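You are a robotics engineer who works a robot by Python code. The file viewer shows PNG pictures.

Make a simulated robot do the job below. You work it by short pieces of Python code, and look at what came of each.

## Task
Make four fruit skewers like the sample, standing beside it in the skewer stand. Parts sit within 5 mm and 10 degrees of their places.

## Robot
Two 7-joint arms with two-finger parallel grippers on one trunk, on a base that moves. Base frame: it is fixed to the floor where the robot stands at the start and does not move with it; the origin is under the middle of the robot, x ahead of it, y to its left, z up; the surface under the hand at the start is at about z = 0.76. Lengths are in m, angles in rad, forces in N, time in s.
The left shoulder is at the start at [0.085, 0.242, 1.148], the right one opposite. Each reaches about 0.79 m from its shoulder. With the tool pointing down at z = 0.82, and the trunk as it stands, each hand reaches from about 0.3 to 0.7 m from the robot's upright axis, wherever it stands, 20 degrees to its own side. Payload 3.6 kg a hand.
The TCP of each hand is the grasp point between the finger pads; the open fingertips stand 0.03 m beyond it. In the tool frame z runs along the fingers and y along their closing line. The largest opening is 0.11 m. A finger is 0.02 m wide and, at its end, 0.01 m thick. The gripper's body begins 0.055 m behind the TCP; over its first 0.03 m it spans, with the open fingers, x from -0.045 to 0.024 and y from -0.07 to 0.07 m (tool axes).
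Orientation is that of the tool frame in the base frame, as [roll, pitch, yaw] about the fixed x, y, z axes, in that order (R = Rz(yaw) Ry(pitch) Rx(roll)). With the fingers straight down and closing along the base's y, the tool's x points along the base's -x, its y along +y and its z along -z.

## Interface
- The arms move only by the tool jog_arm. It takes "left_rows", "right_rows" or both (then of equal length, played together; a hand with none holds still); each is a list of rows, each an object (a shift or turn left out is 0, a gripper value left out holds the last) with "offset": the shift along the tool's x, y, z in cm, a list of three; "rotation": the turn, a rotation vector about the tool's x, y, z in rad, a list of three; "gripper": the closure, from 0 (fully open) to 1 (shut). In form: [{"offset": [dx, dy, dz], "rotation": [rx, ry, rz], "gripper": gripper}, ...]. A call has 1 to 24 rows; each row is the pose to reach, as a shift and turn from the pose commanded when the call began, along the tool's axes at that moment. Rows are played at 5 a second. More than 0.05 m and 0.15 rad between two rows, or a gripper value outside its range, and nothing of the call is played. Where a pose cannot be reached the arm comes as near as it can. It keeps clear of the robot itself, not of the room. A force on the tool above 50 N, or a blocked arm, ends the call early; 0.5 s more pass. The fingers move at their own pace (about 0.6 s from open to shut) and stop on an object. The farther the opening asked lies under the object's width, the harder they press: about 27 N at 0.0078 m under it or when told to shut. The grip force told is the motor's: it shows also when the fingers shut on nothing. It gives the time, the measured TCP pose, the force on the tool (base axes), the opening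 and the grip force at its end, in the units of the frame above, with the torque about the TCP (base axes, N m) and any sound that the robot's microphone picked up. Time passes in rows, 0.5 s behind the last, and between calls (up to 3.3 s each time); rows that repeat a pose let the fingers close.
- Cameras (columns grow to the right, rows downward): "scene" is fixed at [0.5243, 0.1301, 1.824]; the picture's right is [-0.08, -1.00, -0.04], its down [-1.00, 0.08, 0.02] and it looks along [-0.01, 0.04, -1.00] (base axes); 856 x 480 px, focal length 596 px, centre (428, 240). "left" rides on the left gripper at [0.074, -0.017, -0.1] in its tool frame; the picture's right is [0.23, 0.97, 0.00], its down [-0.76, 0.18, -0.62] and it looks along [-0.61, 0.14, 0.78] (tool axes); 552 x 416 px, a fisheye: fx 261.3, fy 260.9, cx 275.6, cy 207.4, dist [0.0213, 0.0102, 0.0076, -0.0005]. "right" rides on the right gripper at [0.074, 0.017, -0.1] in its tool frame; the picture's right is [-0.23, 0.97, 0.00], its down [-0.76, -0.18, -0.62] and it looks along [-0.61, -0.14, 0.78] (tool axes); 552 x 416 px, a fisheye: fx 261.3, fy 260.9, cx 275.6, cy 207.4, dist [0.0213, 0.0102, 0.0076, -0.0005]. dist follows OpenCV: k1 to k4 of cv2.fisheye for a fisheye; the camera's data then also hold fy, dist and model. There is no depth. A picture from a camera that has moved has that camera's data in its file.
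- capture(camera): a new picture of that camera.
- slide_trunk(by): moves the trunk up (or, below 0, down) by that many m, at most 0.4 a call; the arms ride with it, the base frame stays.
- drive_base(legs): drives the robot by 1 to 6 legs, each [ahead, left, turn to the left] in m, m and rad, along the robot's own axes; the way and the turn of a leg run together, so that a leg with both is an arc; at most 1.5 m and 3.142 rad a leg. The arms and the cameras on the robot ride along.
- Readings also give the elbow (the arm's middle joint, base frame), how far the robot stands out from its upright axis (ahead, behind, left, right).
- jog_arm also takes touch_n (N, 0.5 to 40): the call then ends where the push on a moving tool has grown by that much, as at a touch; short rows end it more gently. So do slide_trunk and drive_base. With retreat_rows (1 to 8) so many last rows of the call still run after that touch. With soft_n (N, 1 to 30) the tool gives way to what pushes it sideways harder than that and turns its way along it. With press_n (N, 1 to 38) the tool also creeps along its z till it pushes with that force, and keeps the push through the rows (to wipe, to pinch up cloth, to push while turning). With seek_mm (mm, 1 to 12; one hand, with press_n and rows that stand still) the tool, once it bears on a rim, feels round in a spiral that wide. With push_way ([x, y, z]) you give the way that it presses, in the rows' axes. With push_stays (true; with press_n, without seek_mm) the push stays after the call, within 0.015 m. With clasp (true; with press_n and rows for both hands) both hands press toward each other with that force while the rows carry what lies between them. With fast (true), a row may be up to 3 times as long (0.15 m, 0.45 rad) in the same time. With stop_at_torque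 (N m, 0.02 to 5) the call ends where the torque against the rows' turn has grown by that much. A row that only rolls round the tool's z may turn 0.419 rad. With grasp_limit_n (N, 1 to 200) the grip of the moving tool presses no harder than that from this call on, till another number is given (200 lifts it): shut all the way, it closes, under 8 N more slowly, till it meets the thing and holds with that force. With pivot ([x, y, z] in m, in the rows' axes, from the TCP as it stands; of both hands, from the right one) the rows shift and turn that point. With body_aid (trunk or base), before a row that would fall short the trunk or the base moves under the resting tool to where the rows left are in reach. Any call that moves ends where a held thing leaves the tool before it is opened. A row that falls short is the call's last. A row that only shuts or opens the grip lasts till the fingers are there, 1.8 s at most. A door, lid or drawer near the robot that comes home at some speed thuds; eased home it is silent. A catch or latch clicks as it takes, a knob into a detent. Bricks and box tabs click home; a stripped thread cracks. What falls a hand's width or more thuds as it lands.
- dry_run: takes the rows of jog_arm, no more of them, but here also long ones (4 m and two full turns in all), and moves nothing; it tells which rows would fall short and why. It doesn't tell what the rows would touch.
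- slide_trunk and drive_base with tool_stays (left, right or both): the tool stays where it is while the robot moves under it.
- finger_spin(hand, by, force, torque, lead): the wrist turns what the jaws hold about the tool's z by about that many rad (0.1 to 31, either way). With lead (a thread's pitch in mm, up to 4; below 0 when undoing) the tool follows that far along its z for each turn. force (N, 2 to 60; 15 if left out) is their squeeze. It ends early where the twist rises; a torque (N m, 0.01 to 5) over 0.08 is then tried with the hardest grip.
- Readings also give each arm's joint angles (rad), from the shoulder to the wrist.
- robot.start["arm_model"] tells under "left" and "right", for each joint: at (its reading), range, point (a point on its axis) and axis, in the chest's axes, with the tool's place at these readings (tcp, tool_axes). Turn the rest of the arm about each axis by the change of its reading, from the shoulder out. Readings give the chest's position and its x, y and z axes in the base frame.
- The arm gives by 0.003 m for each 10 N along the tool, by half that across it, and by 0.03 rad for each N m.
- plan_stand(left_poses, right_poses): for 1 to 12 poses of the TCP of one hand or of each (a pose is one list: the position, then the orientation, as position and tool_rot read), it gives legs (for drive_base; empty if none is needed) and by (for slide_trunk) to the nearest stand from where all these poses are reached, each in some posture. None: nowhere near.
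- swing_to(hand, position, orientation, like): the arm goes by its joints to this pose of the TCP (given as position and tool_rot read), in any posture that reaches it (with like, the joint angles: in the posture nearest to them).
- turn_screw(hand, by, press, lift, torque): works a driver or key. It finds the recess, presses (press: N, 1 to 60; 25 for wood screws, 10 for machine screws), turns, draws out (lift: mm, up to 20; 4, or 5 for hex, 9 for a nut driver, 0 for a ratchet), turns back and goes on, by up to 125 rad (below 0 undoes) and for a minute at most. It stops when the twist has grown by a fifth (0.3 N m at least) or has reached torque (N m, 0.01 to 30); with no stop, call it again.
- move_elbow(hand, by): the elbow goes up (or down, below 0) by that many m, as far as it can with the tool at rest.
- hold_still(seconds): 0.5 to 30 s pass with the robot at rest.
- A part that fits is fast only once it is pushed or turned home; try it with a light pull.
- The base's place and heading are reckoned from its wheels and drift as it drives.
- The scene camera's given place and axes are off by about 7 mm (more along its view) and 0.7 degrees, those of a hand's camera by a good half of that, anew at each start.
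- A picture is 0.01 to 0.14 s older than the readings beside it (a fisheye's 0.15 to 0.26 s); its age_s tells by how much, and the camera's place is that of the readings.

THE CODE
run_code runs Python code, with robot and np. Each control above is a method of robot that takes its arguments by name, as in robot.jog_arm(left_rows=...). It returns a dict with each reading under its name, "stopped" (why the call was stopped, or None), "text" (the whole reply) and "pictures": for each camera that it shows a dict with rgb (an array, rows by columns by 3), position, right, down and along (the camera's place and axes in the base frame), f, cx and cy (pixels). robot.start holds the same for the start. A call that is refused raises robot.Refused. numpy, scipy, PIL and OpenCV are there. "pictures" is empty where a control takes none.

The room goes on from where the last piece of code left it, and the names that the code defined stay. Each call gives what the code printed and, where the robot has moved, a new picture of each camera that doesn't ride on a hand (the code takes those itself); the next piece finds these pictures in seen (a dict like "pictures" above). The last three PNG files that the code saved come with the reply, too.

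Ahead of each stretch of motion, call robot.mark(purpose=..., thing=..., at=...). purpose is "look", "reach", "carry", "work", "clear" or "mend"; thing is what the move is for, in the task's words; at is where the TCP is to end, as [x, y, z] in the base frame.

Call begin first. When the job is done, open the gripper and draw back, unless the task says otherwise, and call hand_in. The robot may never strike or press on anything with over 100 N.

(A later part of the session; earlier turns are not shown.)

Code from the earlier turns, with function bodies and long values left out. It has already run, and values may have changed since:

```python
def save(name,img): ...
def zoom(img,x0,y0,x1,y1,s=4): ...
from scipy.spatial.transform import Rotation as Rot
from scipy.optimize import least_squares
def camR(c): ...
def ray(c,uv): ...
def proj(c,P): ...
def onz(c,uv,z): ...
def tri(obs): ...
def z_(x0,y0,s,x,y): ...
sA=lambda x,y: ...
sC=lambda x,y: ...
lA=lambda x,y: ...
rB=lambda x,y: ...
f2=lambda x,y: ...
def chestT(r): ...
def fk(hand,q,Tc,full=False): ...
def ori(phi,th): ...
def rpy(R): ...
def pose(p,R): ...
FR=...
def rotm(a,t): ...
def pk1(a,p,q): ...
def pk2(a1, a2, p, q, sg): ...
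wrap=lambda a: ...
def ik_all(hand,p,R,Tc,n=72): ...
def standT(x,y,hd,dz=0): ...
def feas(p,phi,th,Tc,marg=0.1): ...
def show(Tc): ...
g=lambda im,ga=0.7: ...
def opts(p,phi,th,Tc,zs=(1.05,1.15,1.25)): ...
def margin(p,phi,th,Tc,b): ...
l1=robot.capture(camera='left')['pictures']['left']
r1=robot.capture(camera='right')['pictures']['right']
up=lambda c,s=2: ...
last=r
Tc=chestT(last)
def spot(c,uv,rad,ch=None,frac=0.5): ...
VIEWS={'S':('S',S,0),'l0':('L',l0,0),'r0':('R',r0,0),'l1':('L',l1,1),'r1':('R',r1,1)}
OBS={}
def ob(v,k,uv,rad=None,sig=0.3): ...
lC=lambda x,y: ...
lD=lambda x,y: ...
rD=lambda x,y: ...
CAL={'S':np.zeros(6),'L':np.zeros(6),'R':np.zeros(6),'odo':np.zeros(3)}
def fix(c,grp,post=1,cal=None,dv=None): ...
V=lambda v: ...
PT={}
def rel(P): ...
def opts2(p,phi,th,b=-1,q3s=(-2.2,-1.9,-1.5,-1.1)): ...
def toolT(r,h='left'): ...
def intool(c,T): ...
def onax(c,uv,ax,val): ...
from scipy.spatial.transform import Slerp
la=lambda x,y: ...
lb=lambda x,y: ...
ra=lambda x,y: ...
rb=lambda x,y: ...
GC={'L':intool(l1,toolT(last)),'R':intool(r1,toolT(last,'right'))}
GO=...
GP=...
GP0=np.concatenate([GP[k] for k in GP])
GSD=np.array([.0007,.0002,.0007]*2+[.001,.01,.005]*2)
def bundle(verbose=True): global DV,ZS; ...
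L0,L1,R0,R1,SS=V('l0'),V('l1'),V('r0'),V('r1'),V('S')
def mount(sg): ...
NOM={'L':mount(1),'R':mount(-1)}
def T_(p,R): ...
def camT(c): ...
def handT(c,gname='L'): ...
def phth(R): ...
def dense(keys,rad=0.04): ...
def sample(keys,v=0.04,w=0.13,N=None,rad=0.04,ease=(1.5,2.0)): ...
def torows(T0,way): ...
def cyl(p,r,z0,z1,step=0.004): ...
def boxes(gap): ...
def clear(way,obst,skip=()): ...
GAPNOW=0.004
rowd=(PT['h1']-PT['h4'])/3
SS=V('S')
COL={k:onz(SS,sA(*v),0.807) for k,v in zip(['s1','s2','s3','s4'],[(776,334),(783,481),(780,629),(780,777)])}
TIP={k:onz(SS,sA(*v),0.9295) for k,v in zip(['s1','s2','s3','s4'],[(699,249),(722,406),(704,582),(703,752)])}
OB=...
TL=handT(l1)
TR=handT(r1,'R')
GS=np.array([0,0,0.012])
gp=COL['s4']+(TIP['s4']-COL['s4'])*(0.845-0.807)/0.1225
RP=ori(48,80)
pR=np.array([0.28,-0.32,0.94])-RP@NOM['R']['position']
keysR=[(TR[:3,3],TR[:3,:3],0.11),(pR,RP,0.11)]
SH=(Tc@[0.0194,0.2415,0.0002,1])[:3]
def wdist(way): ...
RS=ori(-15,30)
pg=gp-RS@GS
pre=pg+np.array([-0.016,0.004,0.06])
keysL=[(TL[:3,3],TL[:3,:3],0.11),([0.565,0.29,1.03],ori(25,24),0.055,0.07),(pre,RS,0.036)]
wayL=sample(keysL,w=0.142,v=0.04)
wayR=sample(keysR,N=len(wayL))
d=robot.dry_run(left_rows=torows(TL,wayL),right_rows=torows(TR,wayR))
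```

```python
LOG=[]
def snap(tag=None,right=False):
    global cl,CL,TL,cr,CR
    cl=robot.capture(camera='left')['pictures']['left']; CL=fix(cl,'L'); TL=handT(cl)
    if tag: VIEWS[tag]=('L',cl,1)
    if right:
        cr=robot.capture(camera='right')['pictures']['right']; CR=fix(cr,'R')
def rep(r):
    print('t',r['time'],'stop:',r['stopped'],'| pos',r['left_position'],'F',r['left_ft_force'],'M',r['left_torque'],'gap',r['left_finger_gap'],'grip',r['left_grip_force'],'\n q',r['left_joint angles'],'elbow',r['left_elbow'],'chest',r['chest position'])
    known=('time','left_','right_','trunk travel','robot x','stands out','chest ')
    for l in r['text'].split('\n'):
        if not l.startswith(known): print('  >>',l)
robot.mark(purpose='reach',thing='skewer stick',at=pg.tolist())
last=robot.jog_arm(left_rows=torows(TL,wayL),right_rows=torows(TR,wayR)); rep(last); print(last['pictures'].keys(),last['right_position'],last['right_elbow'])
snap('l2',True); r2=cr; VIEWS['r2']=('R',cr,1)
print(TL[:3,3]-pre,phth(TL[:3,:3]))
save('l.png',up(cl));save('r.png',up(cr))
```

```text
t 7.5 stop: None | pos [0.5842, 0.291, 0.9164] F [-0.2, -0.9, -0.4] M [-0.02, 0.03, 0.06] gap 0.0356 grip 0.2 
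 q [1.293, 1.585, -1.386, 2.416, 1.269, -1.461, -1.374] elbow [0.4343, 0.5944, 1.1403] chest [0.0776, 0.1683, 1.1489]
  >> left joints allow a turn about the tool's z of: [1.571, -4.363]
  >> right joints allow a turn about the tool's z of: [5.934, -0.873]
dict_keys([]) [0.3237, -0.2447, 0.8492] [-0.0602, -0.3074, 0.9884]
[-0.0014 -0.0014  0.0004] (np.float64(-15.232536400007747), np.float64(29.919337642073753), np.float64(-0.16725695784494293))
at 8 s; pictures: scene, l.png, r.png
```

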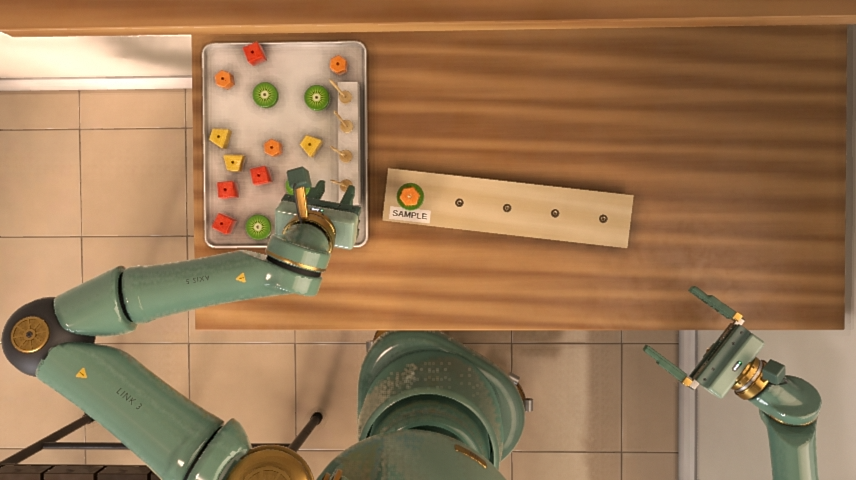

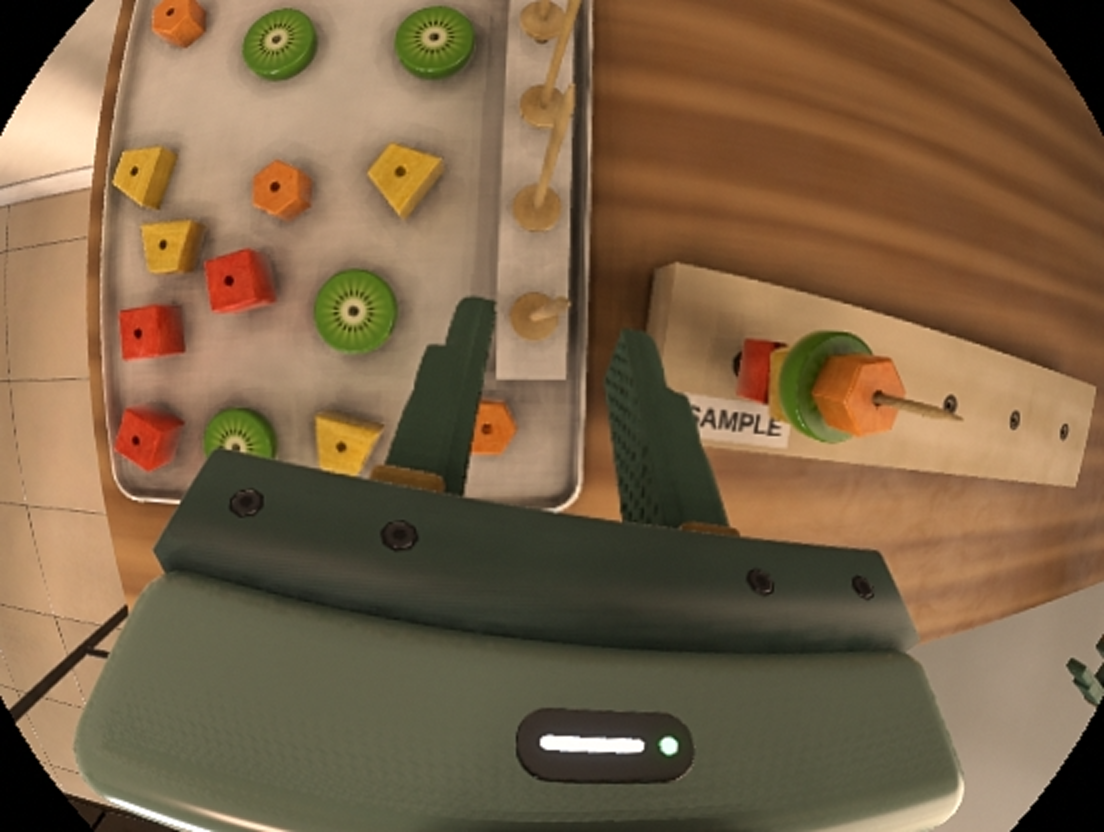

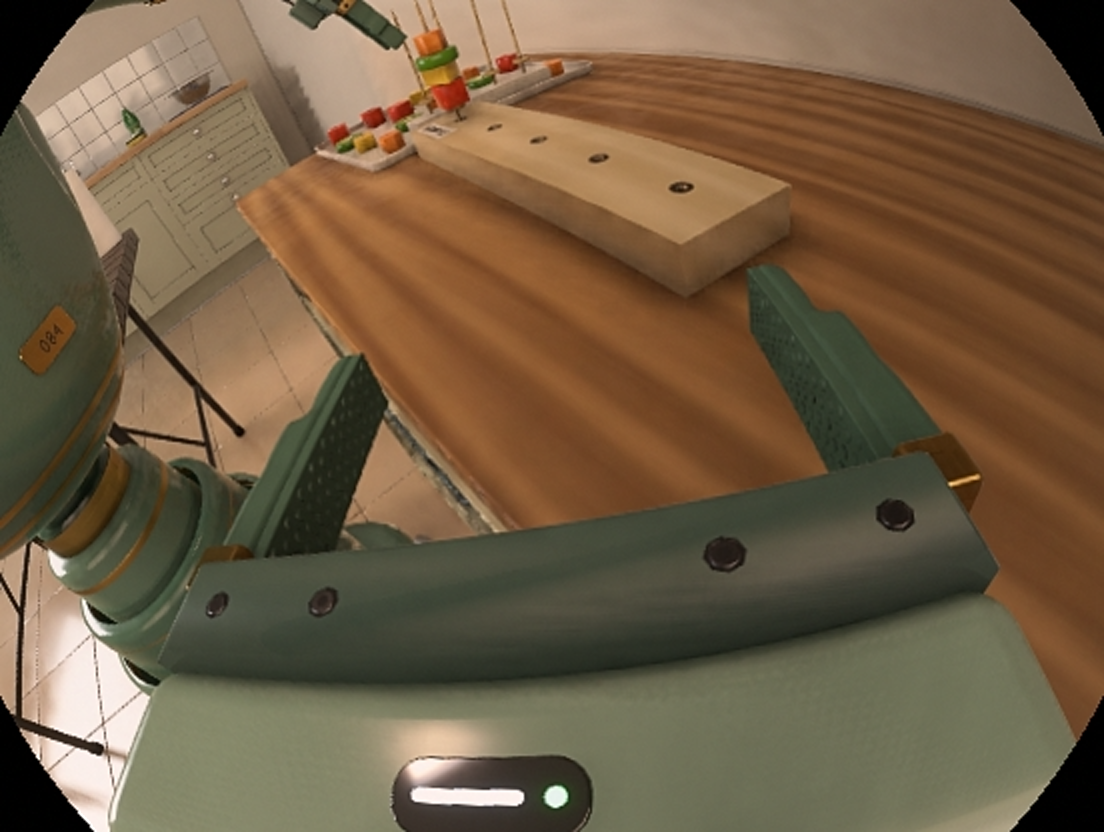

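```python
GONE=set()
def occl(c,T,gap,P):
    "is P hidden by the left gripper"
    o=(c['position']-T[:3,3])@T[:3,:3]; q=(P-T[:3,3])@T[:3,:3]; X=o+np.linspace(0.05,1,150)[:,None]*(q-o)
    for lo,hi,bn in boxes(gap):
        if bn in('cam','wrist'): continue
        if ((X>np.array(lo)-0.003)&(X<np.array(hi)+0.003)).all(1).any(): return True
    return False
def auto(tag,gap,keys=None,tol=3.0):
    c=V(tag); T=handT(VIEWS[tag][1]); n=0
    for k in keys or [k for k in list(FR)+['h1','h2','h3','h4'] if k not in GONE]:
        uv=proj(c,PT[k])[0]; dist=np.linalg.norm(PT[k]-c['position'])
        if not(8<uv[0]<544 and 8<uv[1]<408) or np.hypot(uv[0]-276,uv[1]-207)>290 or occl(c,T,gap,PT[k]): continue
        if (c['position'][2]-PT[k][2])/dist<0.5: continue
        rad=(0.0072 if k[0]=='h' else 0.0023)*261/dist
        o=spot(VIEWS[tag][1],uv,rad)
        if o is None or np.linalg.norm(o[0]-uv)>tol or not(0.6<o[1]/rad<1.3) or o[2]<25: continue
        OBS[(tag,k)]=(o[0],0.3); n+=1
    return n
print(auto('l2',0.036))
ob('l2','cBL',f2(679,262),sig=.6);ob('l2','cBR',f2(1095,386),sig=.8);ob('l2','cFR',f2(1077,487),sig=.8)
ob('l2','tip0',f2(962,418),sig=.7);ob('l2','top0',f2(880,399),sig=.7)
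ob('r2','h4',f2(681,187),sig=.5);ob('r2','h3',f2(598,158),sig=.5);ob('r2','h2',f2(538,140),sig=.5);ob('r2','h1',f2(494,127),sig=.5);ob('r2','cFR',f2(683,243),sig=.6);ob('r2','cBR',f2(791,185),sig=.6)
bundle()
for k in ['h1','h2','h3','h4','tip0','top0']: print(k,PT[k])
save('a.png',zoom(cl['rgb'],235,0,315,200,6));save('b.png',zoom(cl['rgb'],350,145,490,245,9));save('c.png',zoom(cr['rgb'],170,0,300,90,9))
```

```text
12
CAL {'S': array([ 8.2,  0.1, 12. , -8. ,  9.1,  3.6]), 'L': array([-0.3, -0.3, -2.2, -2.1,  0.7, -6.1]), 'R': array([ 0.6, -0.7,  5.6, -5.4, -9.2,  6.1]), 'odo': array([-0.4, -1. , -2.7])}
sd L [0.2 0.4 0.6 1.3 1.  1.1] z [0.792  0.7836 0.7766 0.7858 0.7951] [0.0009 0.0009 0.0009 0.0009 0.0005]
grip [ 0.0094  0.055   0.0292 -0.0093  0.0551  0.0296  0.0235  0.0446 -0.0635  0.0235  0.0245 -0.0635]
grip res [0.9 0.5 0.5 0.6 0.4 0.3 0.3 0.7 0.3 0.5 0.5 0.4 0.4 0.1 0.2 0.1]
S 26 rms 0.27 [] [ 0.   0.   0.  -0.1  0.2  0.1]
l0 14 rms 0.33 [] [ 0.2  0.2 -0.2 -0.6  0.6 -0.8]
r0 16 rms 0.20 [] [-0.2  0.   0.1 -0.1 -1.8  0. ]
l1 18 rms 0.39 [('cFR', [-0.8, -0.7])] [-0.   0.   0.2 -0.2 -0.3  0.4]
r1 7 rms 0.48 [('cFR', [0.1, 1.0])] [ 0.2 -0.1 -0.1  0.6  0.7  0. ]
l2 17 rms 0.47 [('cBL', [-1.2, 0.1]), ('cFR', [-0.7, -1.0])] [ 0.   0.2 -0.1 -0.2  0.4 -0.5]
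r2 6 rms 0.27 [] [ 0.1  0.1  0.  -0.2  0.3  0.3]
h1 [0.5611 0.0965 0.7951]
h2 [0.545  0.0166 0.7949]
h3 [ 0.5285 -0.0634  0.795 ]
h4 [ 0.5122 -0.1434  0.7953]
tip0 [0.5724 0.1733 0.9352]
top0 [0.5727 0.1738 0.8967]
at 8 s; pictures: a.png, b.png, c.png
```

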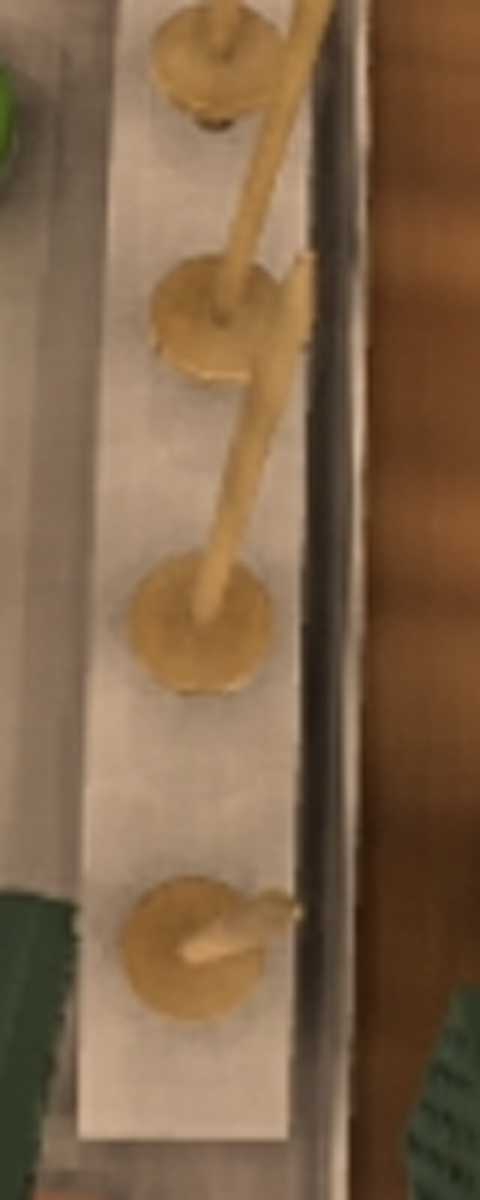

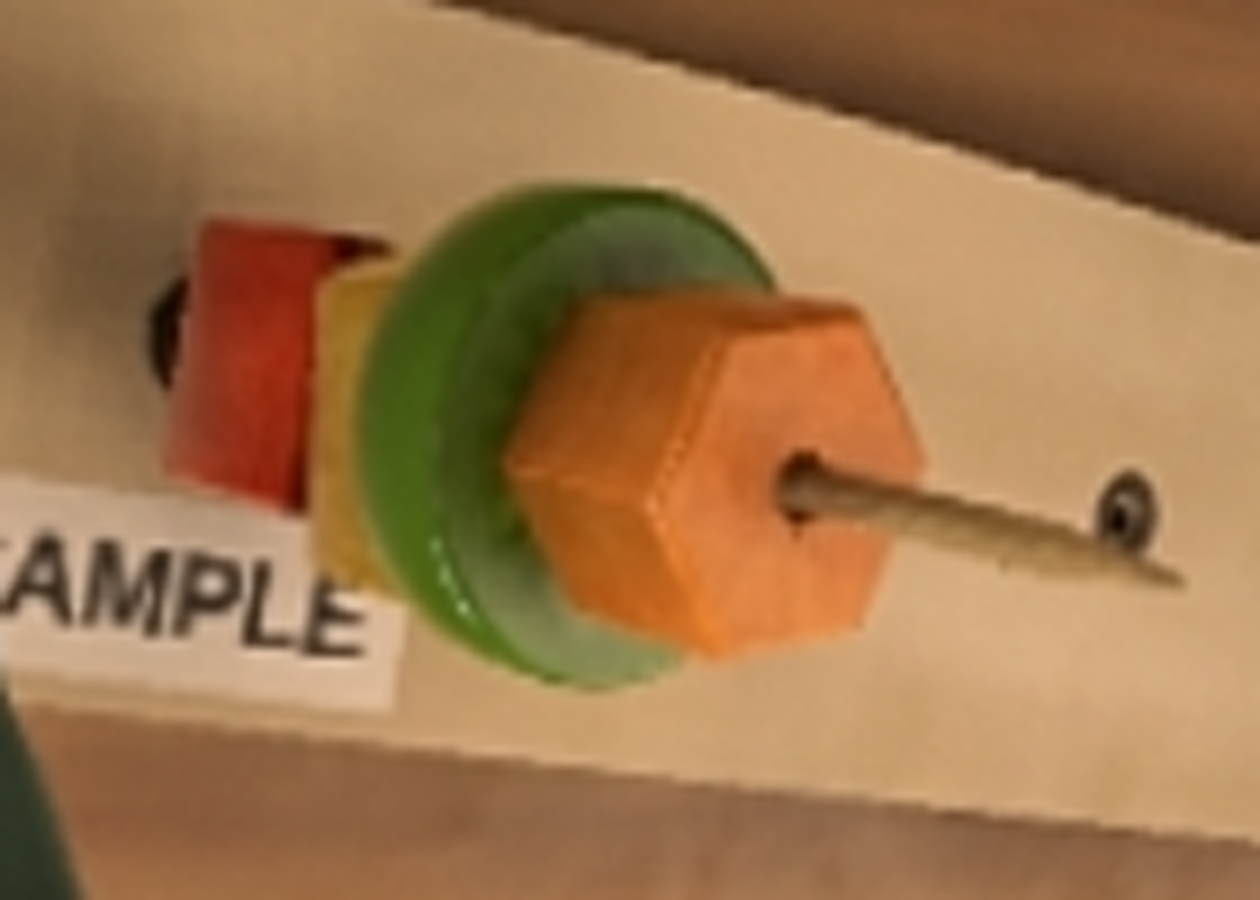

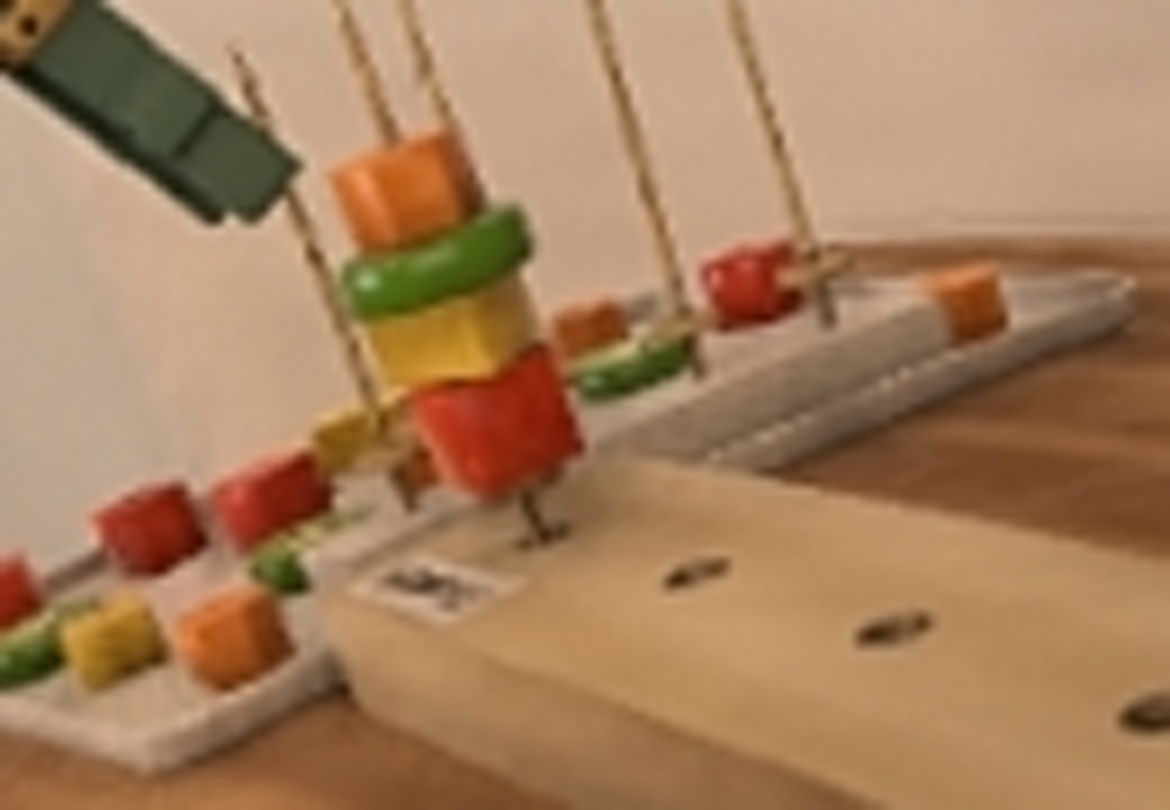

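```python
L0,L1,R0,R1,SS,L2,R2=[V(v) for v in ['l0','l1','r0','r1','S','l2','r2']]
e1=lambda x,y:z_(235,0,6,x,y); e2=lambda x,y:z_(350,145,9,x,y); e3=lambda x,y:z_(170,0,9,x,y)
rowd=(PT['h1']-PT['h4'])/3; PT['h0']=PT['h1']+rowd; print('h0',PT['h0'],np.degrees(np.arctan2(rowd[1],rowd[0]))-90)
print('c4',tri([(SS,sA(780,777)),(L0,lA(807,607)),(R0,rB(299,511)),(L1,lC(237,616)),(R1,rD(995,318)),(L2,e1(193,949))]))
print('t4',tri([(SS,sA(703,752)),(R0,rB(566,815)),(L2,e1(299,910)),(R2,e3(234,48))]))
print('c3',tri([(SS,sA(780,629)),(L1,lC(274,768)),(R1,rD(1045,553)),(L2,e1(201,622))]))
print('t3',tri([(SS,sA(704,582)),(L2,e1(306,253))]))
print('c2',tri([(SS,sA(783,481)),(L2,e1(221,316)),(R2,e3(682,325))]))
print('c1',tri([(SS,sA(776,334)),(L2,e1(219,58)),(R2,e3(815,268))]))
print('tip0',tri([(L1,lD(405,966)),(L2,e2(1186,583)),(SS,sC(195,232))]))
def axis0(z): return PT['h0']+(PT['tip0']-PT['h0'])*(z-0.795)/(PT['tip0'][2]-0.795)
def rel(P): d=P-axis0(P[2]); return 'z %.4f r %.1f ang %.1f'%(P[2],1000*np.hypot(d[0],d[1]),np.degrees(np.arctan2(d[1],d[0])))
for nm,o in {'red FL':[(L1,lD(570,437)),(R1,rD(590,482)),(L0,lA(420,425)),(L2,e2(165,472))],'red FR':[(L1,lD(425,463)),(R1,rD(455,553)),(L0,lA(305,385)),(R2,e3(478,500))],
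  'red BL':[(L1,lD(607,590)),(L2,e2(203,218))],'yel a':[(L1,lD(525,490)),(R1,rD(680,517)),(L0,lA(372,478)),(L2,e2(313,572))],'yel b':[(R1,rD(545,697)),(R2,e3(495,378))],'yel c':[(L2,e2(317,287)),(L1,lD(570,575))]}.items():
    P,e=tri(o); print(nm,P,rel(P),e)
print('yel c',rel(onz(L2,e2(317,287),0.842)),onz(L2,e2(317,287),0.842),onz(L2,e2(313,572),0.842))
H=np.array([onz(L2,e2(*uv),0.8967) for uv in [(650,497),(730,338),(863,312),(927,468),(862,627),(712,660)]]); d=H-H.mean(0)
print(np.hypot(d[:,0],d[:,1]),np.degrees(np.arctan2(d[:,1],d[:,0]))%60)
```

```text
h0 [0.5774 0.1764 0.7951] -11.52091863974222
c4 (array([0.6059, 0.2853, 0.8068]), [array([0.1, 0.4]), array([0.4, 0.8]), array([-0.6, -0.2]), array([-0.1,  0.1]), array([-0.1, -0.1]), array([-0.3,  0.2])])
t4 (array([0.6058, 0.2878, 0.9283]), [array([0.1, 0.2]), array([-0.9,  0. ]), array([-2.4,  0.4]), array([-0.2, -0.3])])
c3 (array([0.6558, 0.2812, 0.8071]), [array([-0.2,  0.4]), array([0. , 0.3]), array([-0.3,  0.2]), array([-0.3,  0. ])])
t3 (array([0.6563, 0.283 , 0.9297]), [array([-0.2, -0.1]), array([0.5, 0.5])])
c2 (array([0.7056, 0.2753, 0.8073]), [array([-0. ,  0.1]), array([-0.3,  0.5]), array([ 0.2, -0.2])])
c1 (array([0.7549, 0.2727, 0.808 ]), [array([0.2, 0. ]), array([-0. , -0.6]), array([-0.2,  0.1])])
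tip0 (array([0.5722, 0.1734, 0.9359]), [array([-0.1, -0.5]), array([0.7, 0.2]), array([-0.2, -0.4])])
red FL [0.565  0.1915 0.8146] z 0.8146 r 19.4 ang 127.1 [array([ 0.1, -0.1]), array([-0.4, -0.4]), array([-0.2,  0.5]), array([0.1, 0. ])]
red FR [0.5592 0.1653 0.8137] z 0.8137 r 20.6 ang -148.4 [array([-0.6, -0.5]), array([-0.1, -0.1]), array([0.5, 0.1]), array([ 0.4, -0.5])]
red BL [0.5924 0.1871 0.8189] z 0.8189 r 19.4 ang 35.3 [array([ 0.6, -0.7]), array([ 1.5, -0.5])]
yel a [0.5586 0.1885 0.8415] z 0.8415 r 21.6 ang 142.6 [array([-0. , -0.3]), array([-0.2, -0.3]), array([-0.1,  0.4]), array([ 0. , -0.2])]
yel b [0.5681 0.1566 0.8398] z 0.8398 r 20.3 ang -112.3 [array([-0.2, -0.5]), array([ 0.2, -0.3])]
yel c [0.5844 0.1821 0.8277] z 0.8277 r 10.3 ang 38.1 [array([-1.8,  0.7]), array([-0.7,  0.9])]
yel c z 0.8420 r 16.5 ang 51.6 [0.586  0.1884 0.842 ] [0.5585 0.1888 0.842 ]
[0.0148 0.0136 0.0148 0.0147 0.0145 0.0153] [30.0771 31.6109 32.1925 31.5908 34.2331 29.0764]
at 8 s; pictures: none, as the robot has not moved
```

```python
def go(keys,v=0.04,w=0.13,rad=0.04,ease=(1.5,2.0),extra=(),N=None,dry=True,skip=(),minclear=0.004,**kw):
    global last
    g0=kw.pop('g0',GCMD[0])
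    way=sample([(TL[:3,3],TL[:3,:3],g0)]+list(keys),v=v,w=w,rad=rad,ease=ease,N=N)
    for gp_ in extra: way.append((way[-1][0],way[-1][1],gp_))
    cz=clear(way,OB,skip); print(len(way),'rows; clear',[(float(a),b,c_,d_) for a,b,c_,d_ in cz[:3]],'wrist',wdist(way))
    assert cz[0][0]>=minclear*1000,'too close'
    rows=torows(TL,way)
    if dry:
        d=robot.dry_run(left_rows=rows)
        assert d['text'].startswith('every row'),d['text']
    last=robot.jog_arm(left_rows=rows,**kw); GCMD[0]=way[-1][2]; rep(last); snap()
    print(' off',np.round((TL[:3,3]-way[-1][0])*1000,1),'ori',np.round(phth(TL[:3,:3]),2))
    return last
GCMD=[0.036]
gp=np.array([0.6059,0.2863,0.845]); pg=gp-RS@GS
robot.mark(purpose='reach',thing='skewer stick',at=pg.tolist())
go([(pg+[0,0,0.02],RS,0.022,0.02),(pg,RS,0.016)],v=0.025,extra=[0.0,0.0],skip=['s4'])
VIEWS['l3']=('L',cl,1)
snap(None,True)
save('l.png',up(cl)); save('a.png',zoom(cl['rgb'],220,100,400,240,7)); save('c.png',zoom(cr['rgb'],170,0,300,90,9))
```

```text
7 rows; clear [(31.2, 's3', 'finger', 4), (47.4, 'sample', 'rail', 4), (58.3, 'o4', 'finger', 4)] wrist (np.float64(0.273), np.float64(0.306))
t 9.5 stop: None | pos [0.6012, 0.288, 0.8559] F [-0.5, -2.3, 0.7] M [-0.14, -0.04, -0.02] gap 0.003 grip 26.8 
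 q [1.175, 1.503, -1.461, 2.279, 1.031, -1.297, -1.361] elbow [0.4509, 0.5779, 1.1179] chest [0.0776, 0.168, 1.1489]
  >> left joints allow a turn about the tool's z of: [1.571, -4.363]
 off [-0.2  0.  -0.4] ori [-14.85  30.37   0.15]
at 10 s; pictures: scene, l.png, a.png, c.png
```

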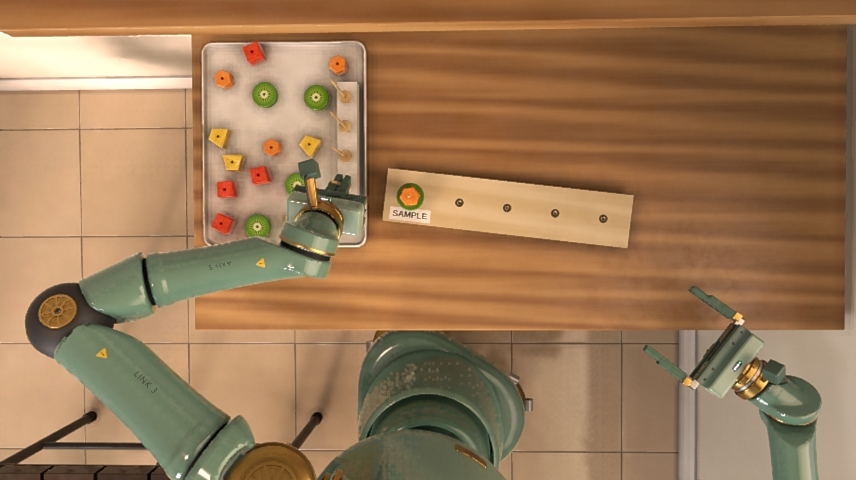

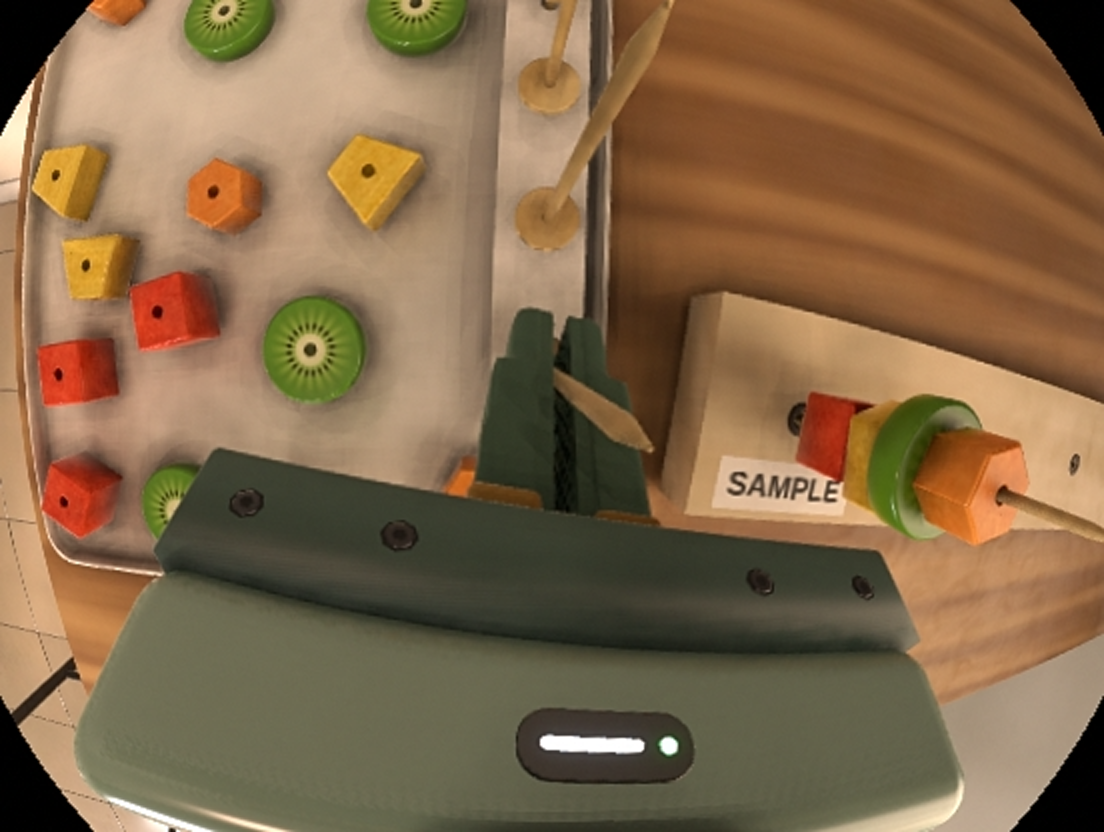

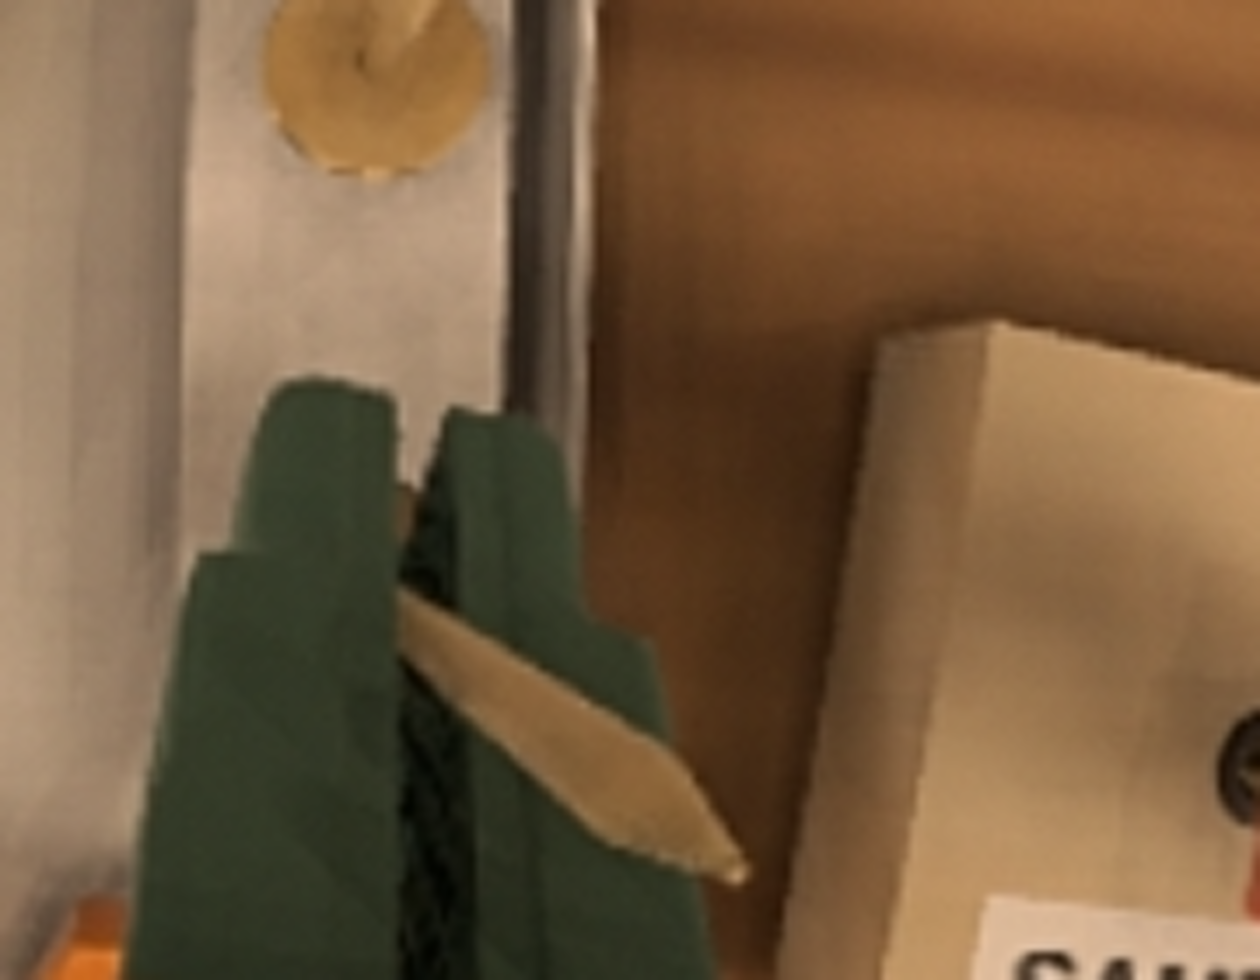

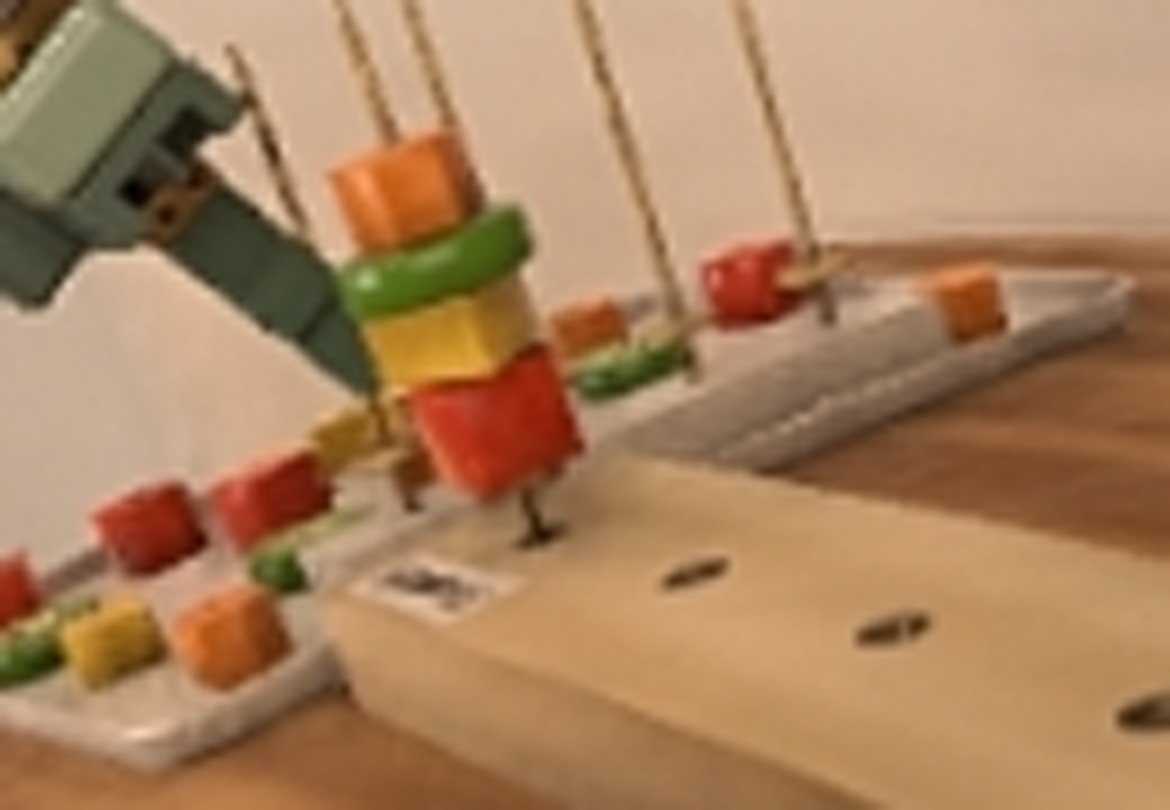

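```python
from scipy.spatial import cKDTree
HELD=[None]
_clear0=clear
def clear(way,obst,skip=()):
    out=_clear0(way,obst,skip)
    if HELD[0] is not None:
        for nm,X in obst.items():
            if nm in skip: continue
            t=cKDTree(X); ds=[t.query(HELD[0]@R.T+p)[0].min() for p,R,g_ in way]; out.append((round(min(ds)*1000,1),nm,'held',int(np.argmin(ds))))
    return sorted(out)[:5]
print(auto('l3',0.004)); 
a3=lambda x,y:z_(220,100,7,x,y)
TG=TL.copy(); CTL=fix(NOM['L'],'L')
for z in (0.928,0.929,0.93): print('tip',onz(CL,a3(738,872),z))
print('tip on pad plane',TL[:3,:3]@onax(CTL,a3(738,872),1,0.0)+TL[:3,3])
print('root on pad plane',TL[:3,:3]@onax(CTL,a3(400,620),1,0.0)+TL[:3,3])
tool=lambda P,T:(np.array(P)-T[:3,3])@T[:3,:3]
HELD[0]=tool(np.r_[cyl(gp,0.002,0.764,0.929),cyl(gp,0.011,0.805,0.808)],TL)
del OB['s4']
def at(P,R,loc): return np.array(P)-R@loc
GSL=tool(gp,TL)
R5=ori(0,30)
endp=np.array([*PT['h4'][:2],0.845+0.05])+np.array([-0.012,0.03,0])
keys=[(at(gp+[0,0,0.05],ori(-10,30),GSL),ori(-10,30),0,0.015),(at([0.52,0.2,0.90],ori(14,30),GSL),ori(14,30),0,0.05),(at(endp,ori(-11,30),GSL),ori(-11,30),0)]
way=sample([(TL[:3,3],TL[:3,:3],0)]+keys,v=0.04); print(clear(way,OB),wdist(way)); print(np.array([w[0]+w[1]@GSL for w in way])); print(robot.dry_run(left_rows=torows(TL,way))['text'])
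```

```text
9
tip [0.6048 0.2858 0.928 ]
tip [0.605  0.2861 0.929 ]
tip [0.6053 0.2864 0.93  ]
tip on pad plane [0.6055 0.2867 0.9309]
root on pad plane [0.6058 0.2864 0.8475]
[(np.float64(13.3), 'sample', 'finger', 4), (np.float64(16.4), 'sample', 'held', 4), (np.float64(29.6), 's3', 'held', 0), (np.float64(31.4), 's3', 'finger', 0), (np.float64(42.2), 'o4', 'held', 0)] (np.float64(0.265), np.float64(0.485))
[[ 0.6059  0.2863  0.8581]
 [ 0.6013  0.2817  0.8936]
 [ 0.5764  0.2565  0.8967]
 [ 0.5503  0.2301  0.8982]
 [ 0.53    0.201   0.8992]
 [ 0.5185  0.1639  0.8994]
 [ 0.5153  0.1244  0.8988]
 [ 0.5129  0.0847  0.8982]
 [ 0.5104  0.0451  0.8975]
 [ 0.5079  0.0055  0.8969]
 [ 0.5053 -0.0341  0.8963]
 [ 0.5028 -0.0738  0.8956]
 [ 0.5008 -0.1035  0.8952]
 [ 0.5002 -0.1134  0.895 ]]
every row is in reach
at 10 s; pictures: scene
```

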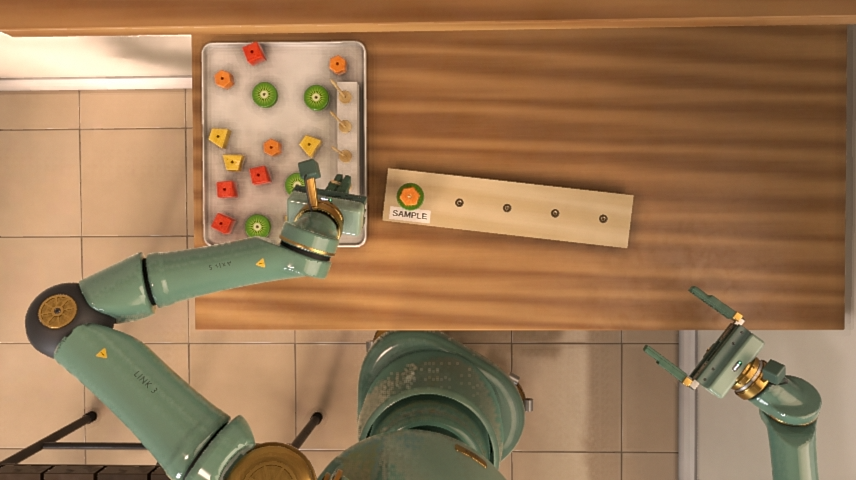

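```python
def sample(keys,v=0.04,w=0.13,N=None,rad=0.04,ease=(1.5,2.0)):
    "keys: (p,R,gap[,blend[,speed of the stretch that ends here]])"
    pos,rot,gap=dense(keys,rad)
    vs=np.repeat([k[4] if len(k)>4 else v for k in keys[1:]],80)
    dp=np.linalg.norm(np.diff(pos,axis=0),axis=1); dr=(rot[:-1].inv()*rot[1:]).magnitude()
    # let the pace change gradually along the way
    for i in range(1,len(vs)): vs[i]=min(vs[i],np.sqrt(vs[i-1]**2+2*0.014*dp[i]))
    for i in range(len(vs)-2,-1,-1): vs[i]=min(vs[i],np.sqrt(vs[i+1]**2+2*0.014*dp[i]))
    s=np.r_[0,np.cumsum(np.maximum(dp/vs,dr/w)+1e-9)]
    def prof(N):
        t=np.arange(N)+0.5; return np.minimum(1,np.minimum(t/max(ease[0],1e-3),(N-t)/max(ease[1],1e-3)))
    if N is None:
        N=1
        while prof(N).sum()<s[-1]: N+=1
    u=np.cumsum(prof(N)); u=u/u[-1]*s[-1]; idx=np.interp(u,s,np.arange(len(s)))
    sl=Slerp(np.arange(len(s)),rot)(np.clip(idx,0,len(s)-1))
    return [(np.array([np.interp(i,np.arange(len(s)),pos[:,j]) for j in range(3)]),sl[k].as_matrix(),float(np.interp(i,np.arange(len(s)),gap))) for k,i in enumerate(idx)]
keys=[(at(gp+[0,0,0.04],ori(-12,30),GSL),ori(-12,30),0,0.0,0.016),(at(gp+[0,0,0.057],ori(-7,30),GSL),ori(-7,30),0,0.02,0.025),(at([0.505,0.205,0.90],ori(20,30),GSL),ori(20,30),0,0.05),(at(endp,ori(-11,30),GSL),ori(-11,30),0)]
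way=sample([(TL[:3,3],TL[:3,:3],0)]+keys,v=0.04); print(clear(way,OB),wdist(way)); print(np.array([w[0]+w[1]@GSL for w in way]))
assert wdist(way)[0]>0.26
robot.mark(purpose='carry',thing='skewer stick',at=at([*PT['h4'][:2],0.852],ori(-11,30),GSL).tolist())
go(keys,minclear=0.015)
VIEWS['l4']=('L',cl,1); snap(None,True)
save('l.png',up(cl)); save('c.png',zoom(cr['rgb'],250,0,400,130,8))
```

```text
[(np.float64(24.0), 'sample', 'finger', 7), (np.float64(27.9), 's3', 'held', 0), (np.float64(30.3), 'sample', 'held', 7), (np.float64(31.3), 's3', 'finger', 0), (np.float64(41.3), 'o4', 'held', 0)] (np.float64(0.262), np.float64(0.485))
[[ 0.6059  0.2863  0.8501]
 [ 0.6059  0.2863  0.8655]
 [ 0.6059  0.2863  0.8809]
 [ 0.6037  0.2845  0.8987]
 [ 0.5825  0.2674  0.9015]
 [ 0.5558  0.2458  0.901 ]
 [ 0.5303  0.2236  0.9005]
 [ 0.5127  0.1966  0.8999]
 [ 0.5045  0.1588  0.8993]
 [ 0.5039  0.1199  0.8987]
 [ 0.5033  0.0811  0.8981]
 [ 0.5028  0.0422  0.8974]
 [ 0.5022  0.0033  0.8968]
 [ 0.5015 -0.0356  0.8962]
 [ 0.5009 -0.0745  0.8956]
 [ 0.5004 -0.1037  0.8952]
 [ 0.5002 -0.1134  0.895 ]]
17 rows; clear [(24.0, 'sample', 'finger', 7), (27.9, 's3', 'held', 0), (30.3, 'sample', 'held', 7)] wrist (np.float64(0.262), np.float64(0.485))
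t 13.4 stop: None | pos [0.4993, -0.11, 0.9061] F [0.3, -0.4, -0.1] M [0.01, 0.03, 0.01] gap 0.0029 grip 26.9 
 q [1.417, 0.117, -1.381, 1.473, 1.457, -2.171, -0.719] elbow [0.4806, 0.185, 1.0508] chest [0.0773, 0.1693, 1.1509]
  >> left joints allow a turn about the tool's z of: [2.269, -4.363]
 off [ 2.1  0.6 -0.2] ori [-10.97  29.96   0.28]
at 13 s; pictures: scene, l.png, c.png
```

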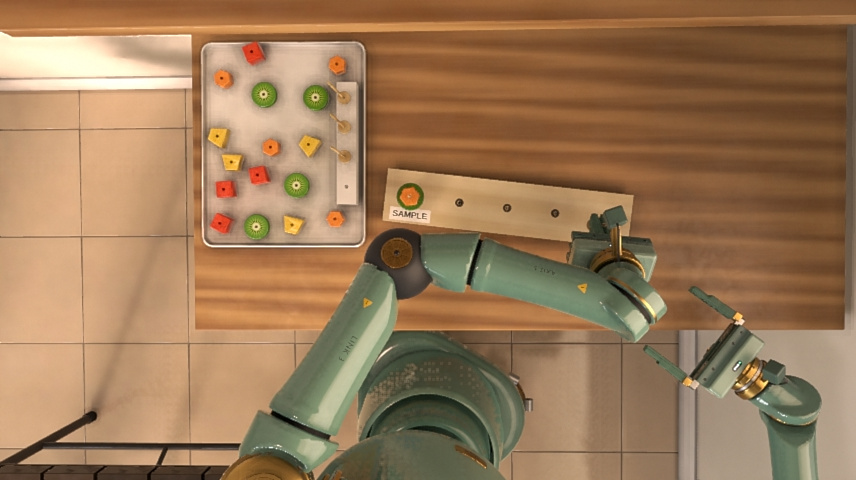

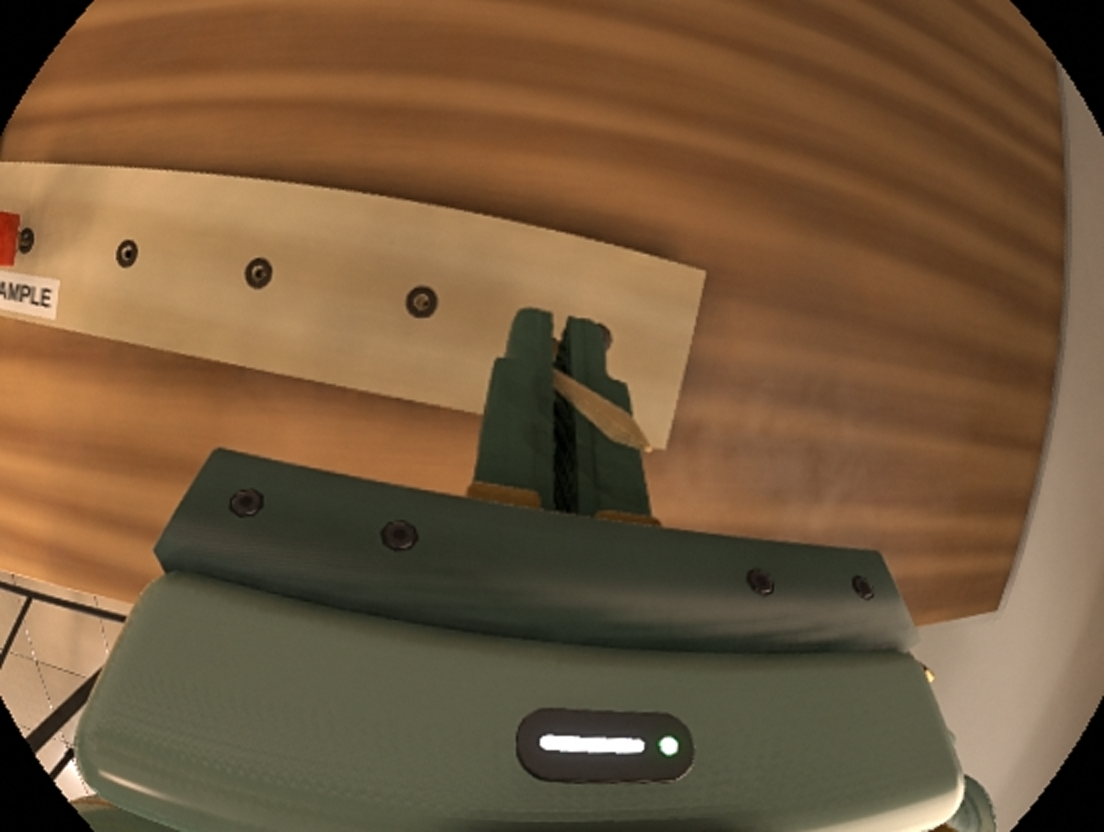

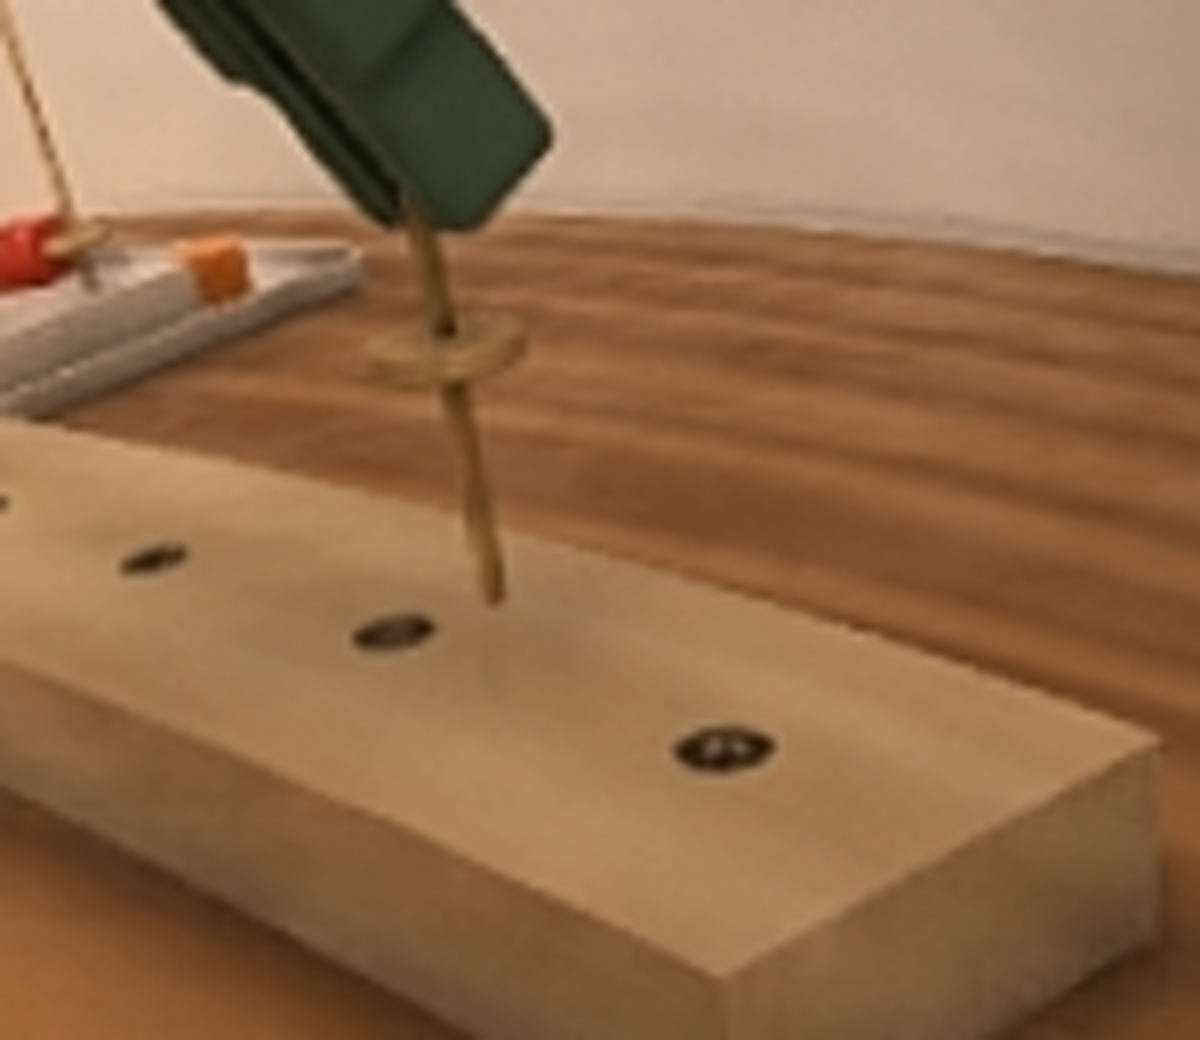

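```python
print(auto('l4',0.004,keys=['h1','h2','h3']))
ob('l4','cBR',f2(705.5,270),sig=.6); ob('l4','cFR',f2(665,450),sig=.7)
bundle()
CL=fix(cl,'L'); CR=fix(cr,'R'); c4=lambda x,y:z_(250,0,8,x,y)
for k in ['h1','h2','h3','h4']: print(k,PT[k])
for k in ['h1','h2','h3']: print(k,onz(CL,OBS[('l4',k)][0],ZS['h'])-PT[k]) if ('l4',k) in OBS else None
ax=TL[:3,:3]@TG[:3,:3].T@[0,0,1.]; g0=TL[:3,3]+TL[:3,:3]@GSL; print('axis',ax,g0)
def line_ray(p,a,c,uv):
    o,d=ray(c,uv); t,s=np.linalg.lstsq(np.stack([a,-d],1),o-p,rcond=None)[0]; return p+t*a,(o+s*d)-(p+t*a),t
print('foot',line_ray(g0,ax,CR,c4(495,603))); print('collar',line_ray(g0,ax,CR,c4(446,340)))
print('h4 in right',proj(CR,PT['h4']),c4(724,749))
save('a.png',zoom(cl['rgb'],190,130,320,190,10))
```

```text
1
CAL {'S': array([10.1,  1.1,  9.1, -7.3,  7.5,  5.5]), 'L': array([-0.2, -0.4, -3.3, -2.4,  0.3, -5.3]), 'R': array([  0.8,  -0.8,   4.7,  -6.4, -11.4,   7. ]), 'odo': array([-1.1, -1. , -2.2])}
sd L [0.2 0.4 0.6 1.3 0.9 1. ] z [0.7907 0.7826 0.7756 0.785  0.795 ] [0.0008 0.0008 0.0009 0.0009 0.0006]
grip [ 0.0099  0.0551  0.0288 -0.009   0.0552  0.0292  0.0237  0.045  -0.064   0.0237  0.0247 -0.0639]
grip res [0.7 0.3 0.5 0.6 0.3 0.2 0.2 0.6 0.5 0.6 0.4 0.6 0.3 0.1 0.2 0.1]
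S 26 rms 0.28 [] [ 0.   0.   0.  -0.1  0.1  0.1]
l0 14 rms 0.37 [] [ 0.2  0.2 -0.2 -0.9  0.8 -0.9]
r0 16 rms 0.19 [] [-0.2 -0.   0.1 -0.1 -2.2  0. ]
l1 18 rms 0.41 [('cFR', [-0.9, -0.8])] [-0.   0.   0.2 -0.3 -0.4  0.6]
r1 7 rms 0.43 [('cFR', [-0.0, 0.9])] [-0.  -0.2 -0.1  1.1  0.1 -0.2]
l2 17 rms 0.46 [('cBL', [-1.2, 0.2]), ('cFR', [-0.7, -0.8])] [-0.1  0.1  0.2 -0.2  0.6  0.5]
r2 6 rms 0.47 [] [ 0.2  0.2  0.1 -0.8  0.7  0.6]
l3 9 rms 0.17 [] [ 0.3  0.2 -0.4 -0.3  0.2 -0.8]
l4 3 rms 0.49 [] [-0.3 -0.3 -0.1  0.9 -0.8 -0.2]
h1 [0.5607 0.0962 0.795 ]
h2 [0.5445 0.016  0.7949]
h3 [ 0.5278 -0.0643  0.7949]
h4 [ 0.5114 -0.1442  0.7953]
h3 [-0.0007 -0.0009  0.0001]
axis [0.0075 0.0009 1.    ] [ 0.5023 -0.1129  0.8948]
foot (array([ 0.5017, -0.1129,  0.819 ]), array([-0.0004,  0.0005,  0.    ]), np.float64(-0.0758468211169374))
collar (array([ 0.502 , -0.1129,  0.8598]), array([-0.0004,  0.0005,  0.    ]), np.float64(-0.03494689623363707))
h4 in right [[340.7616  93.9132]] (340.0625, 93.1875)
at 13 s; pictures: a.png
```

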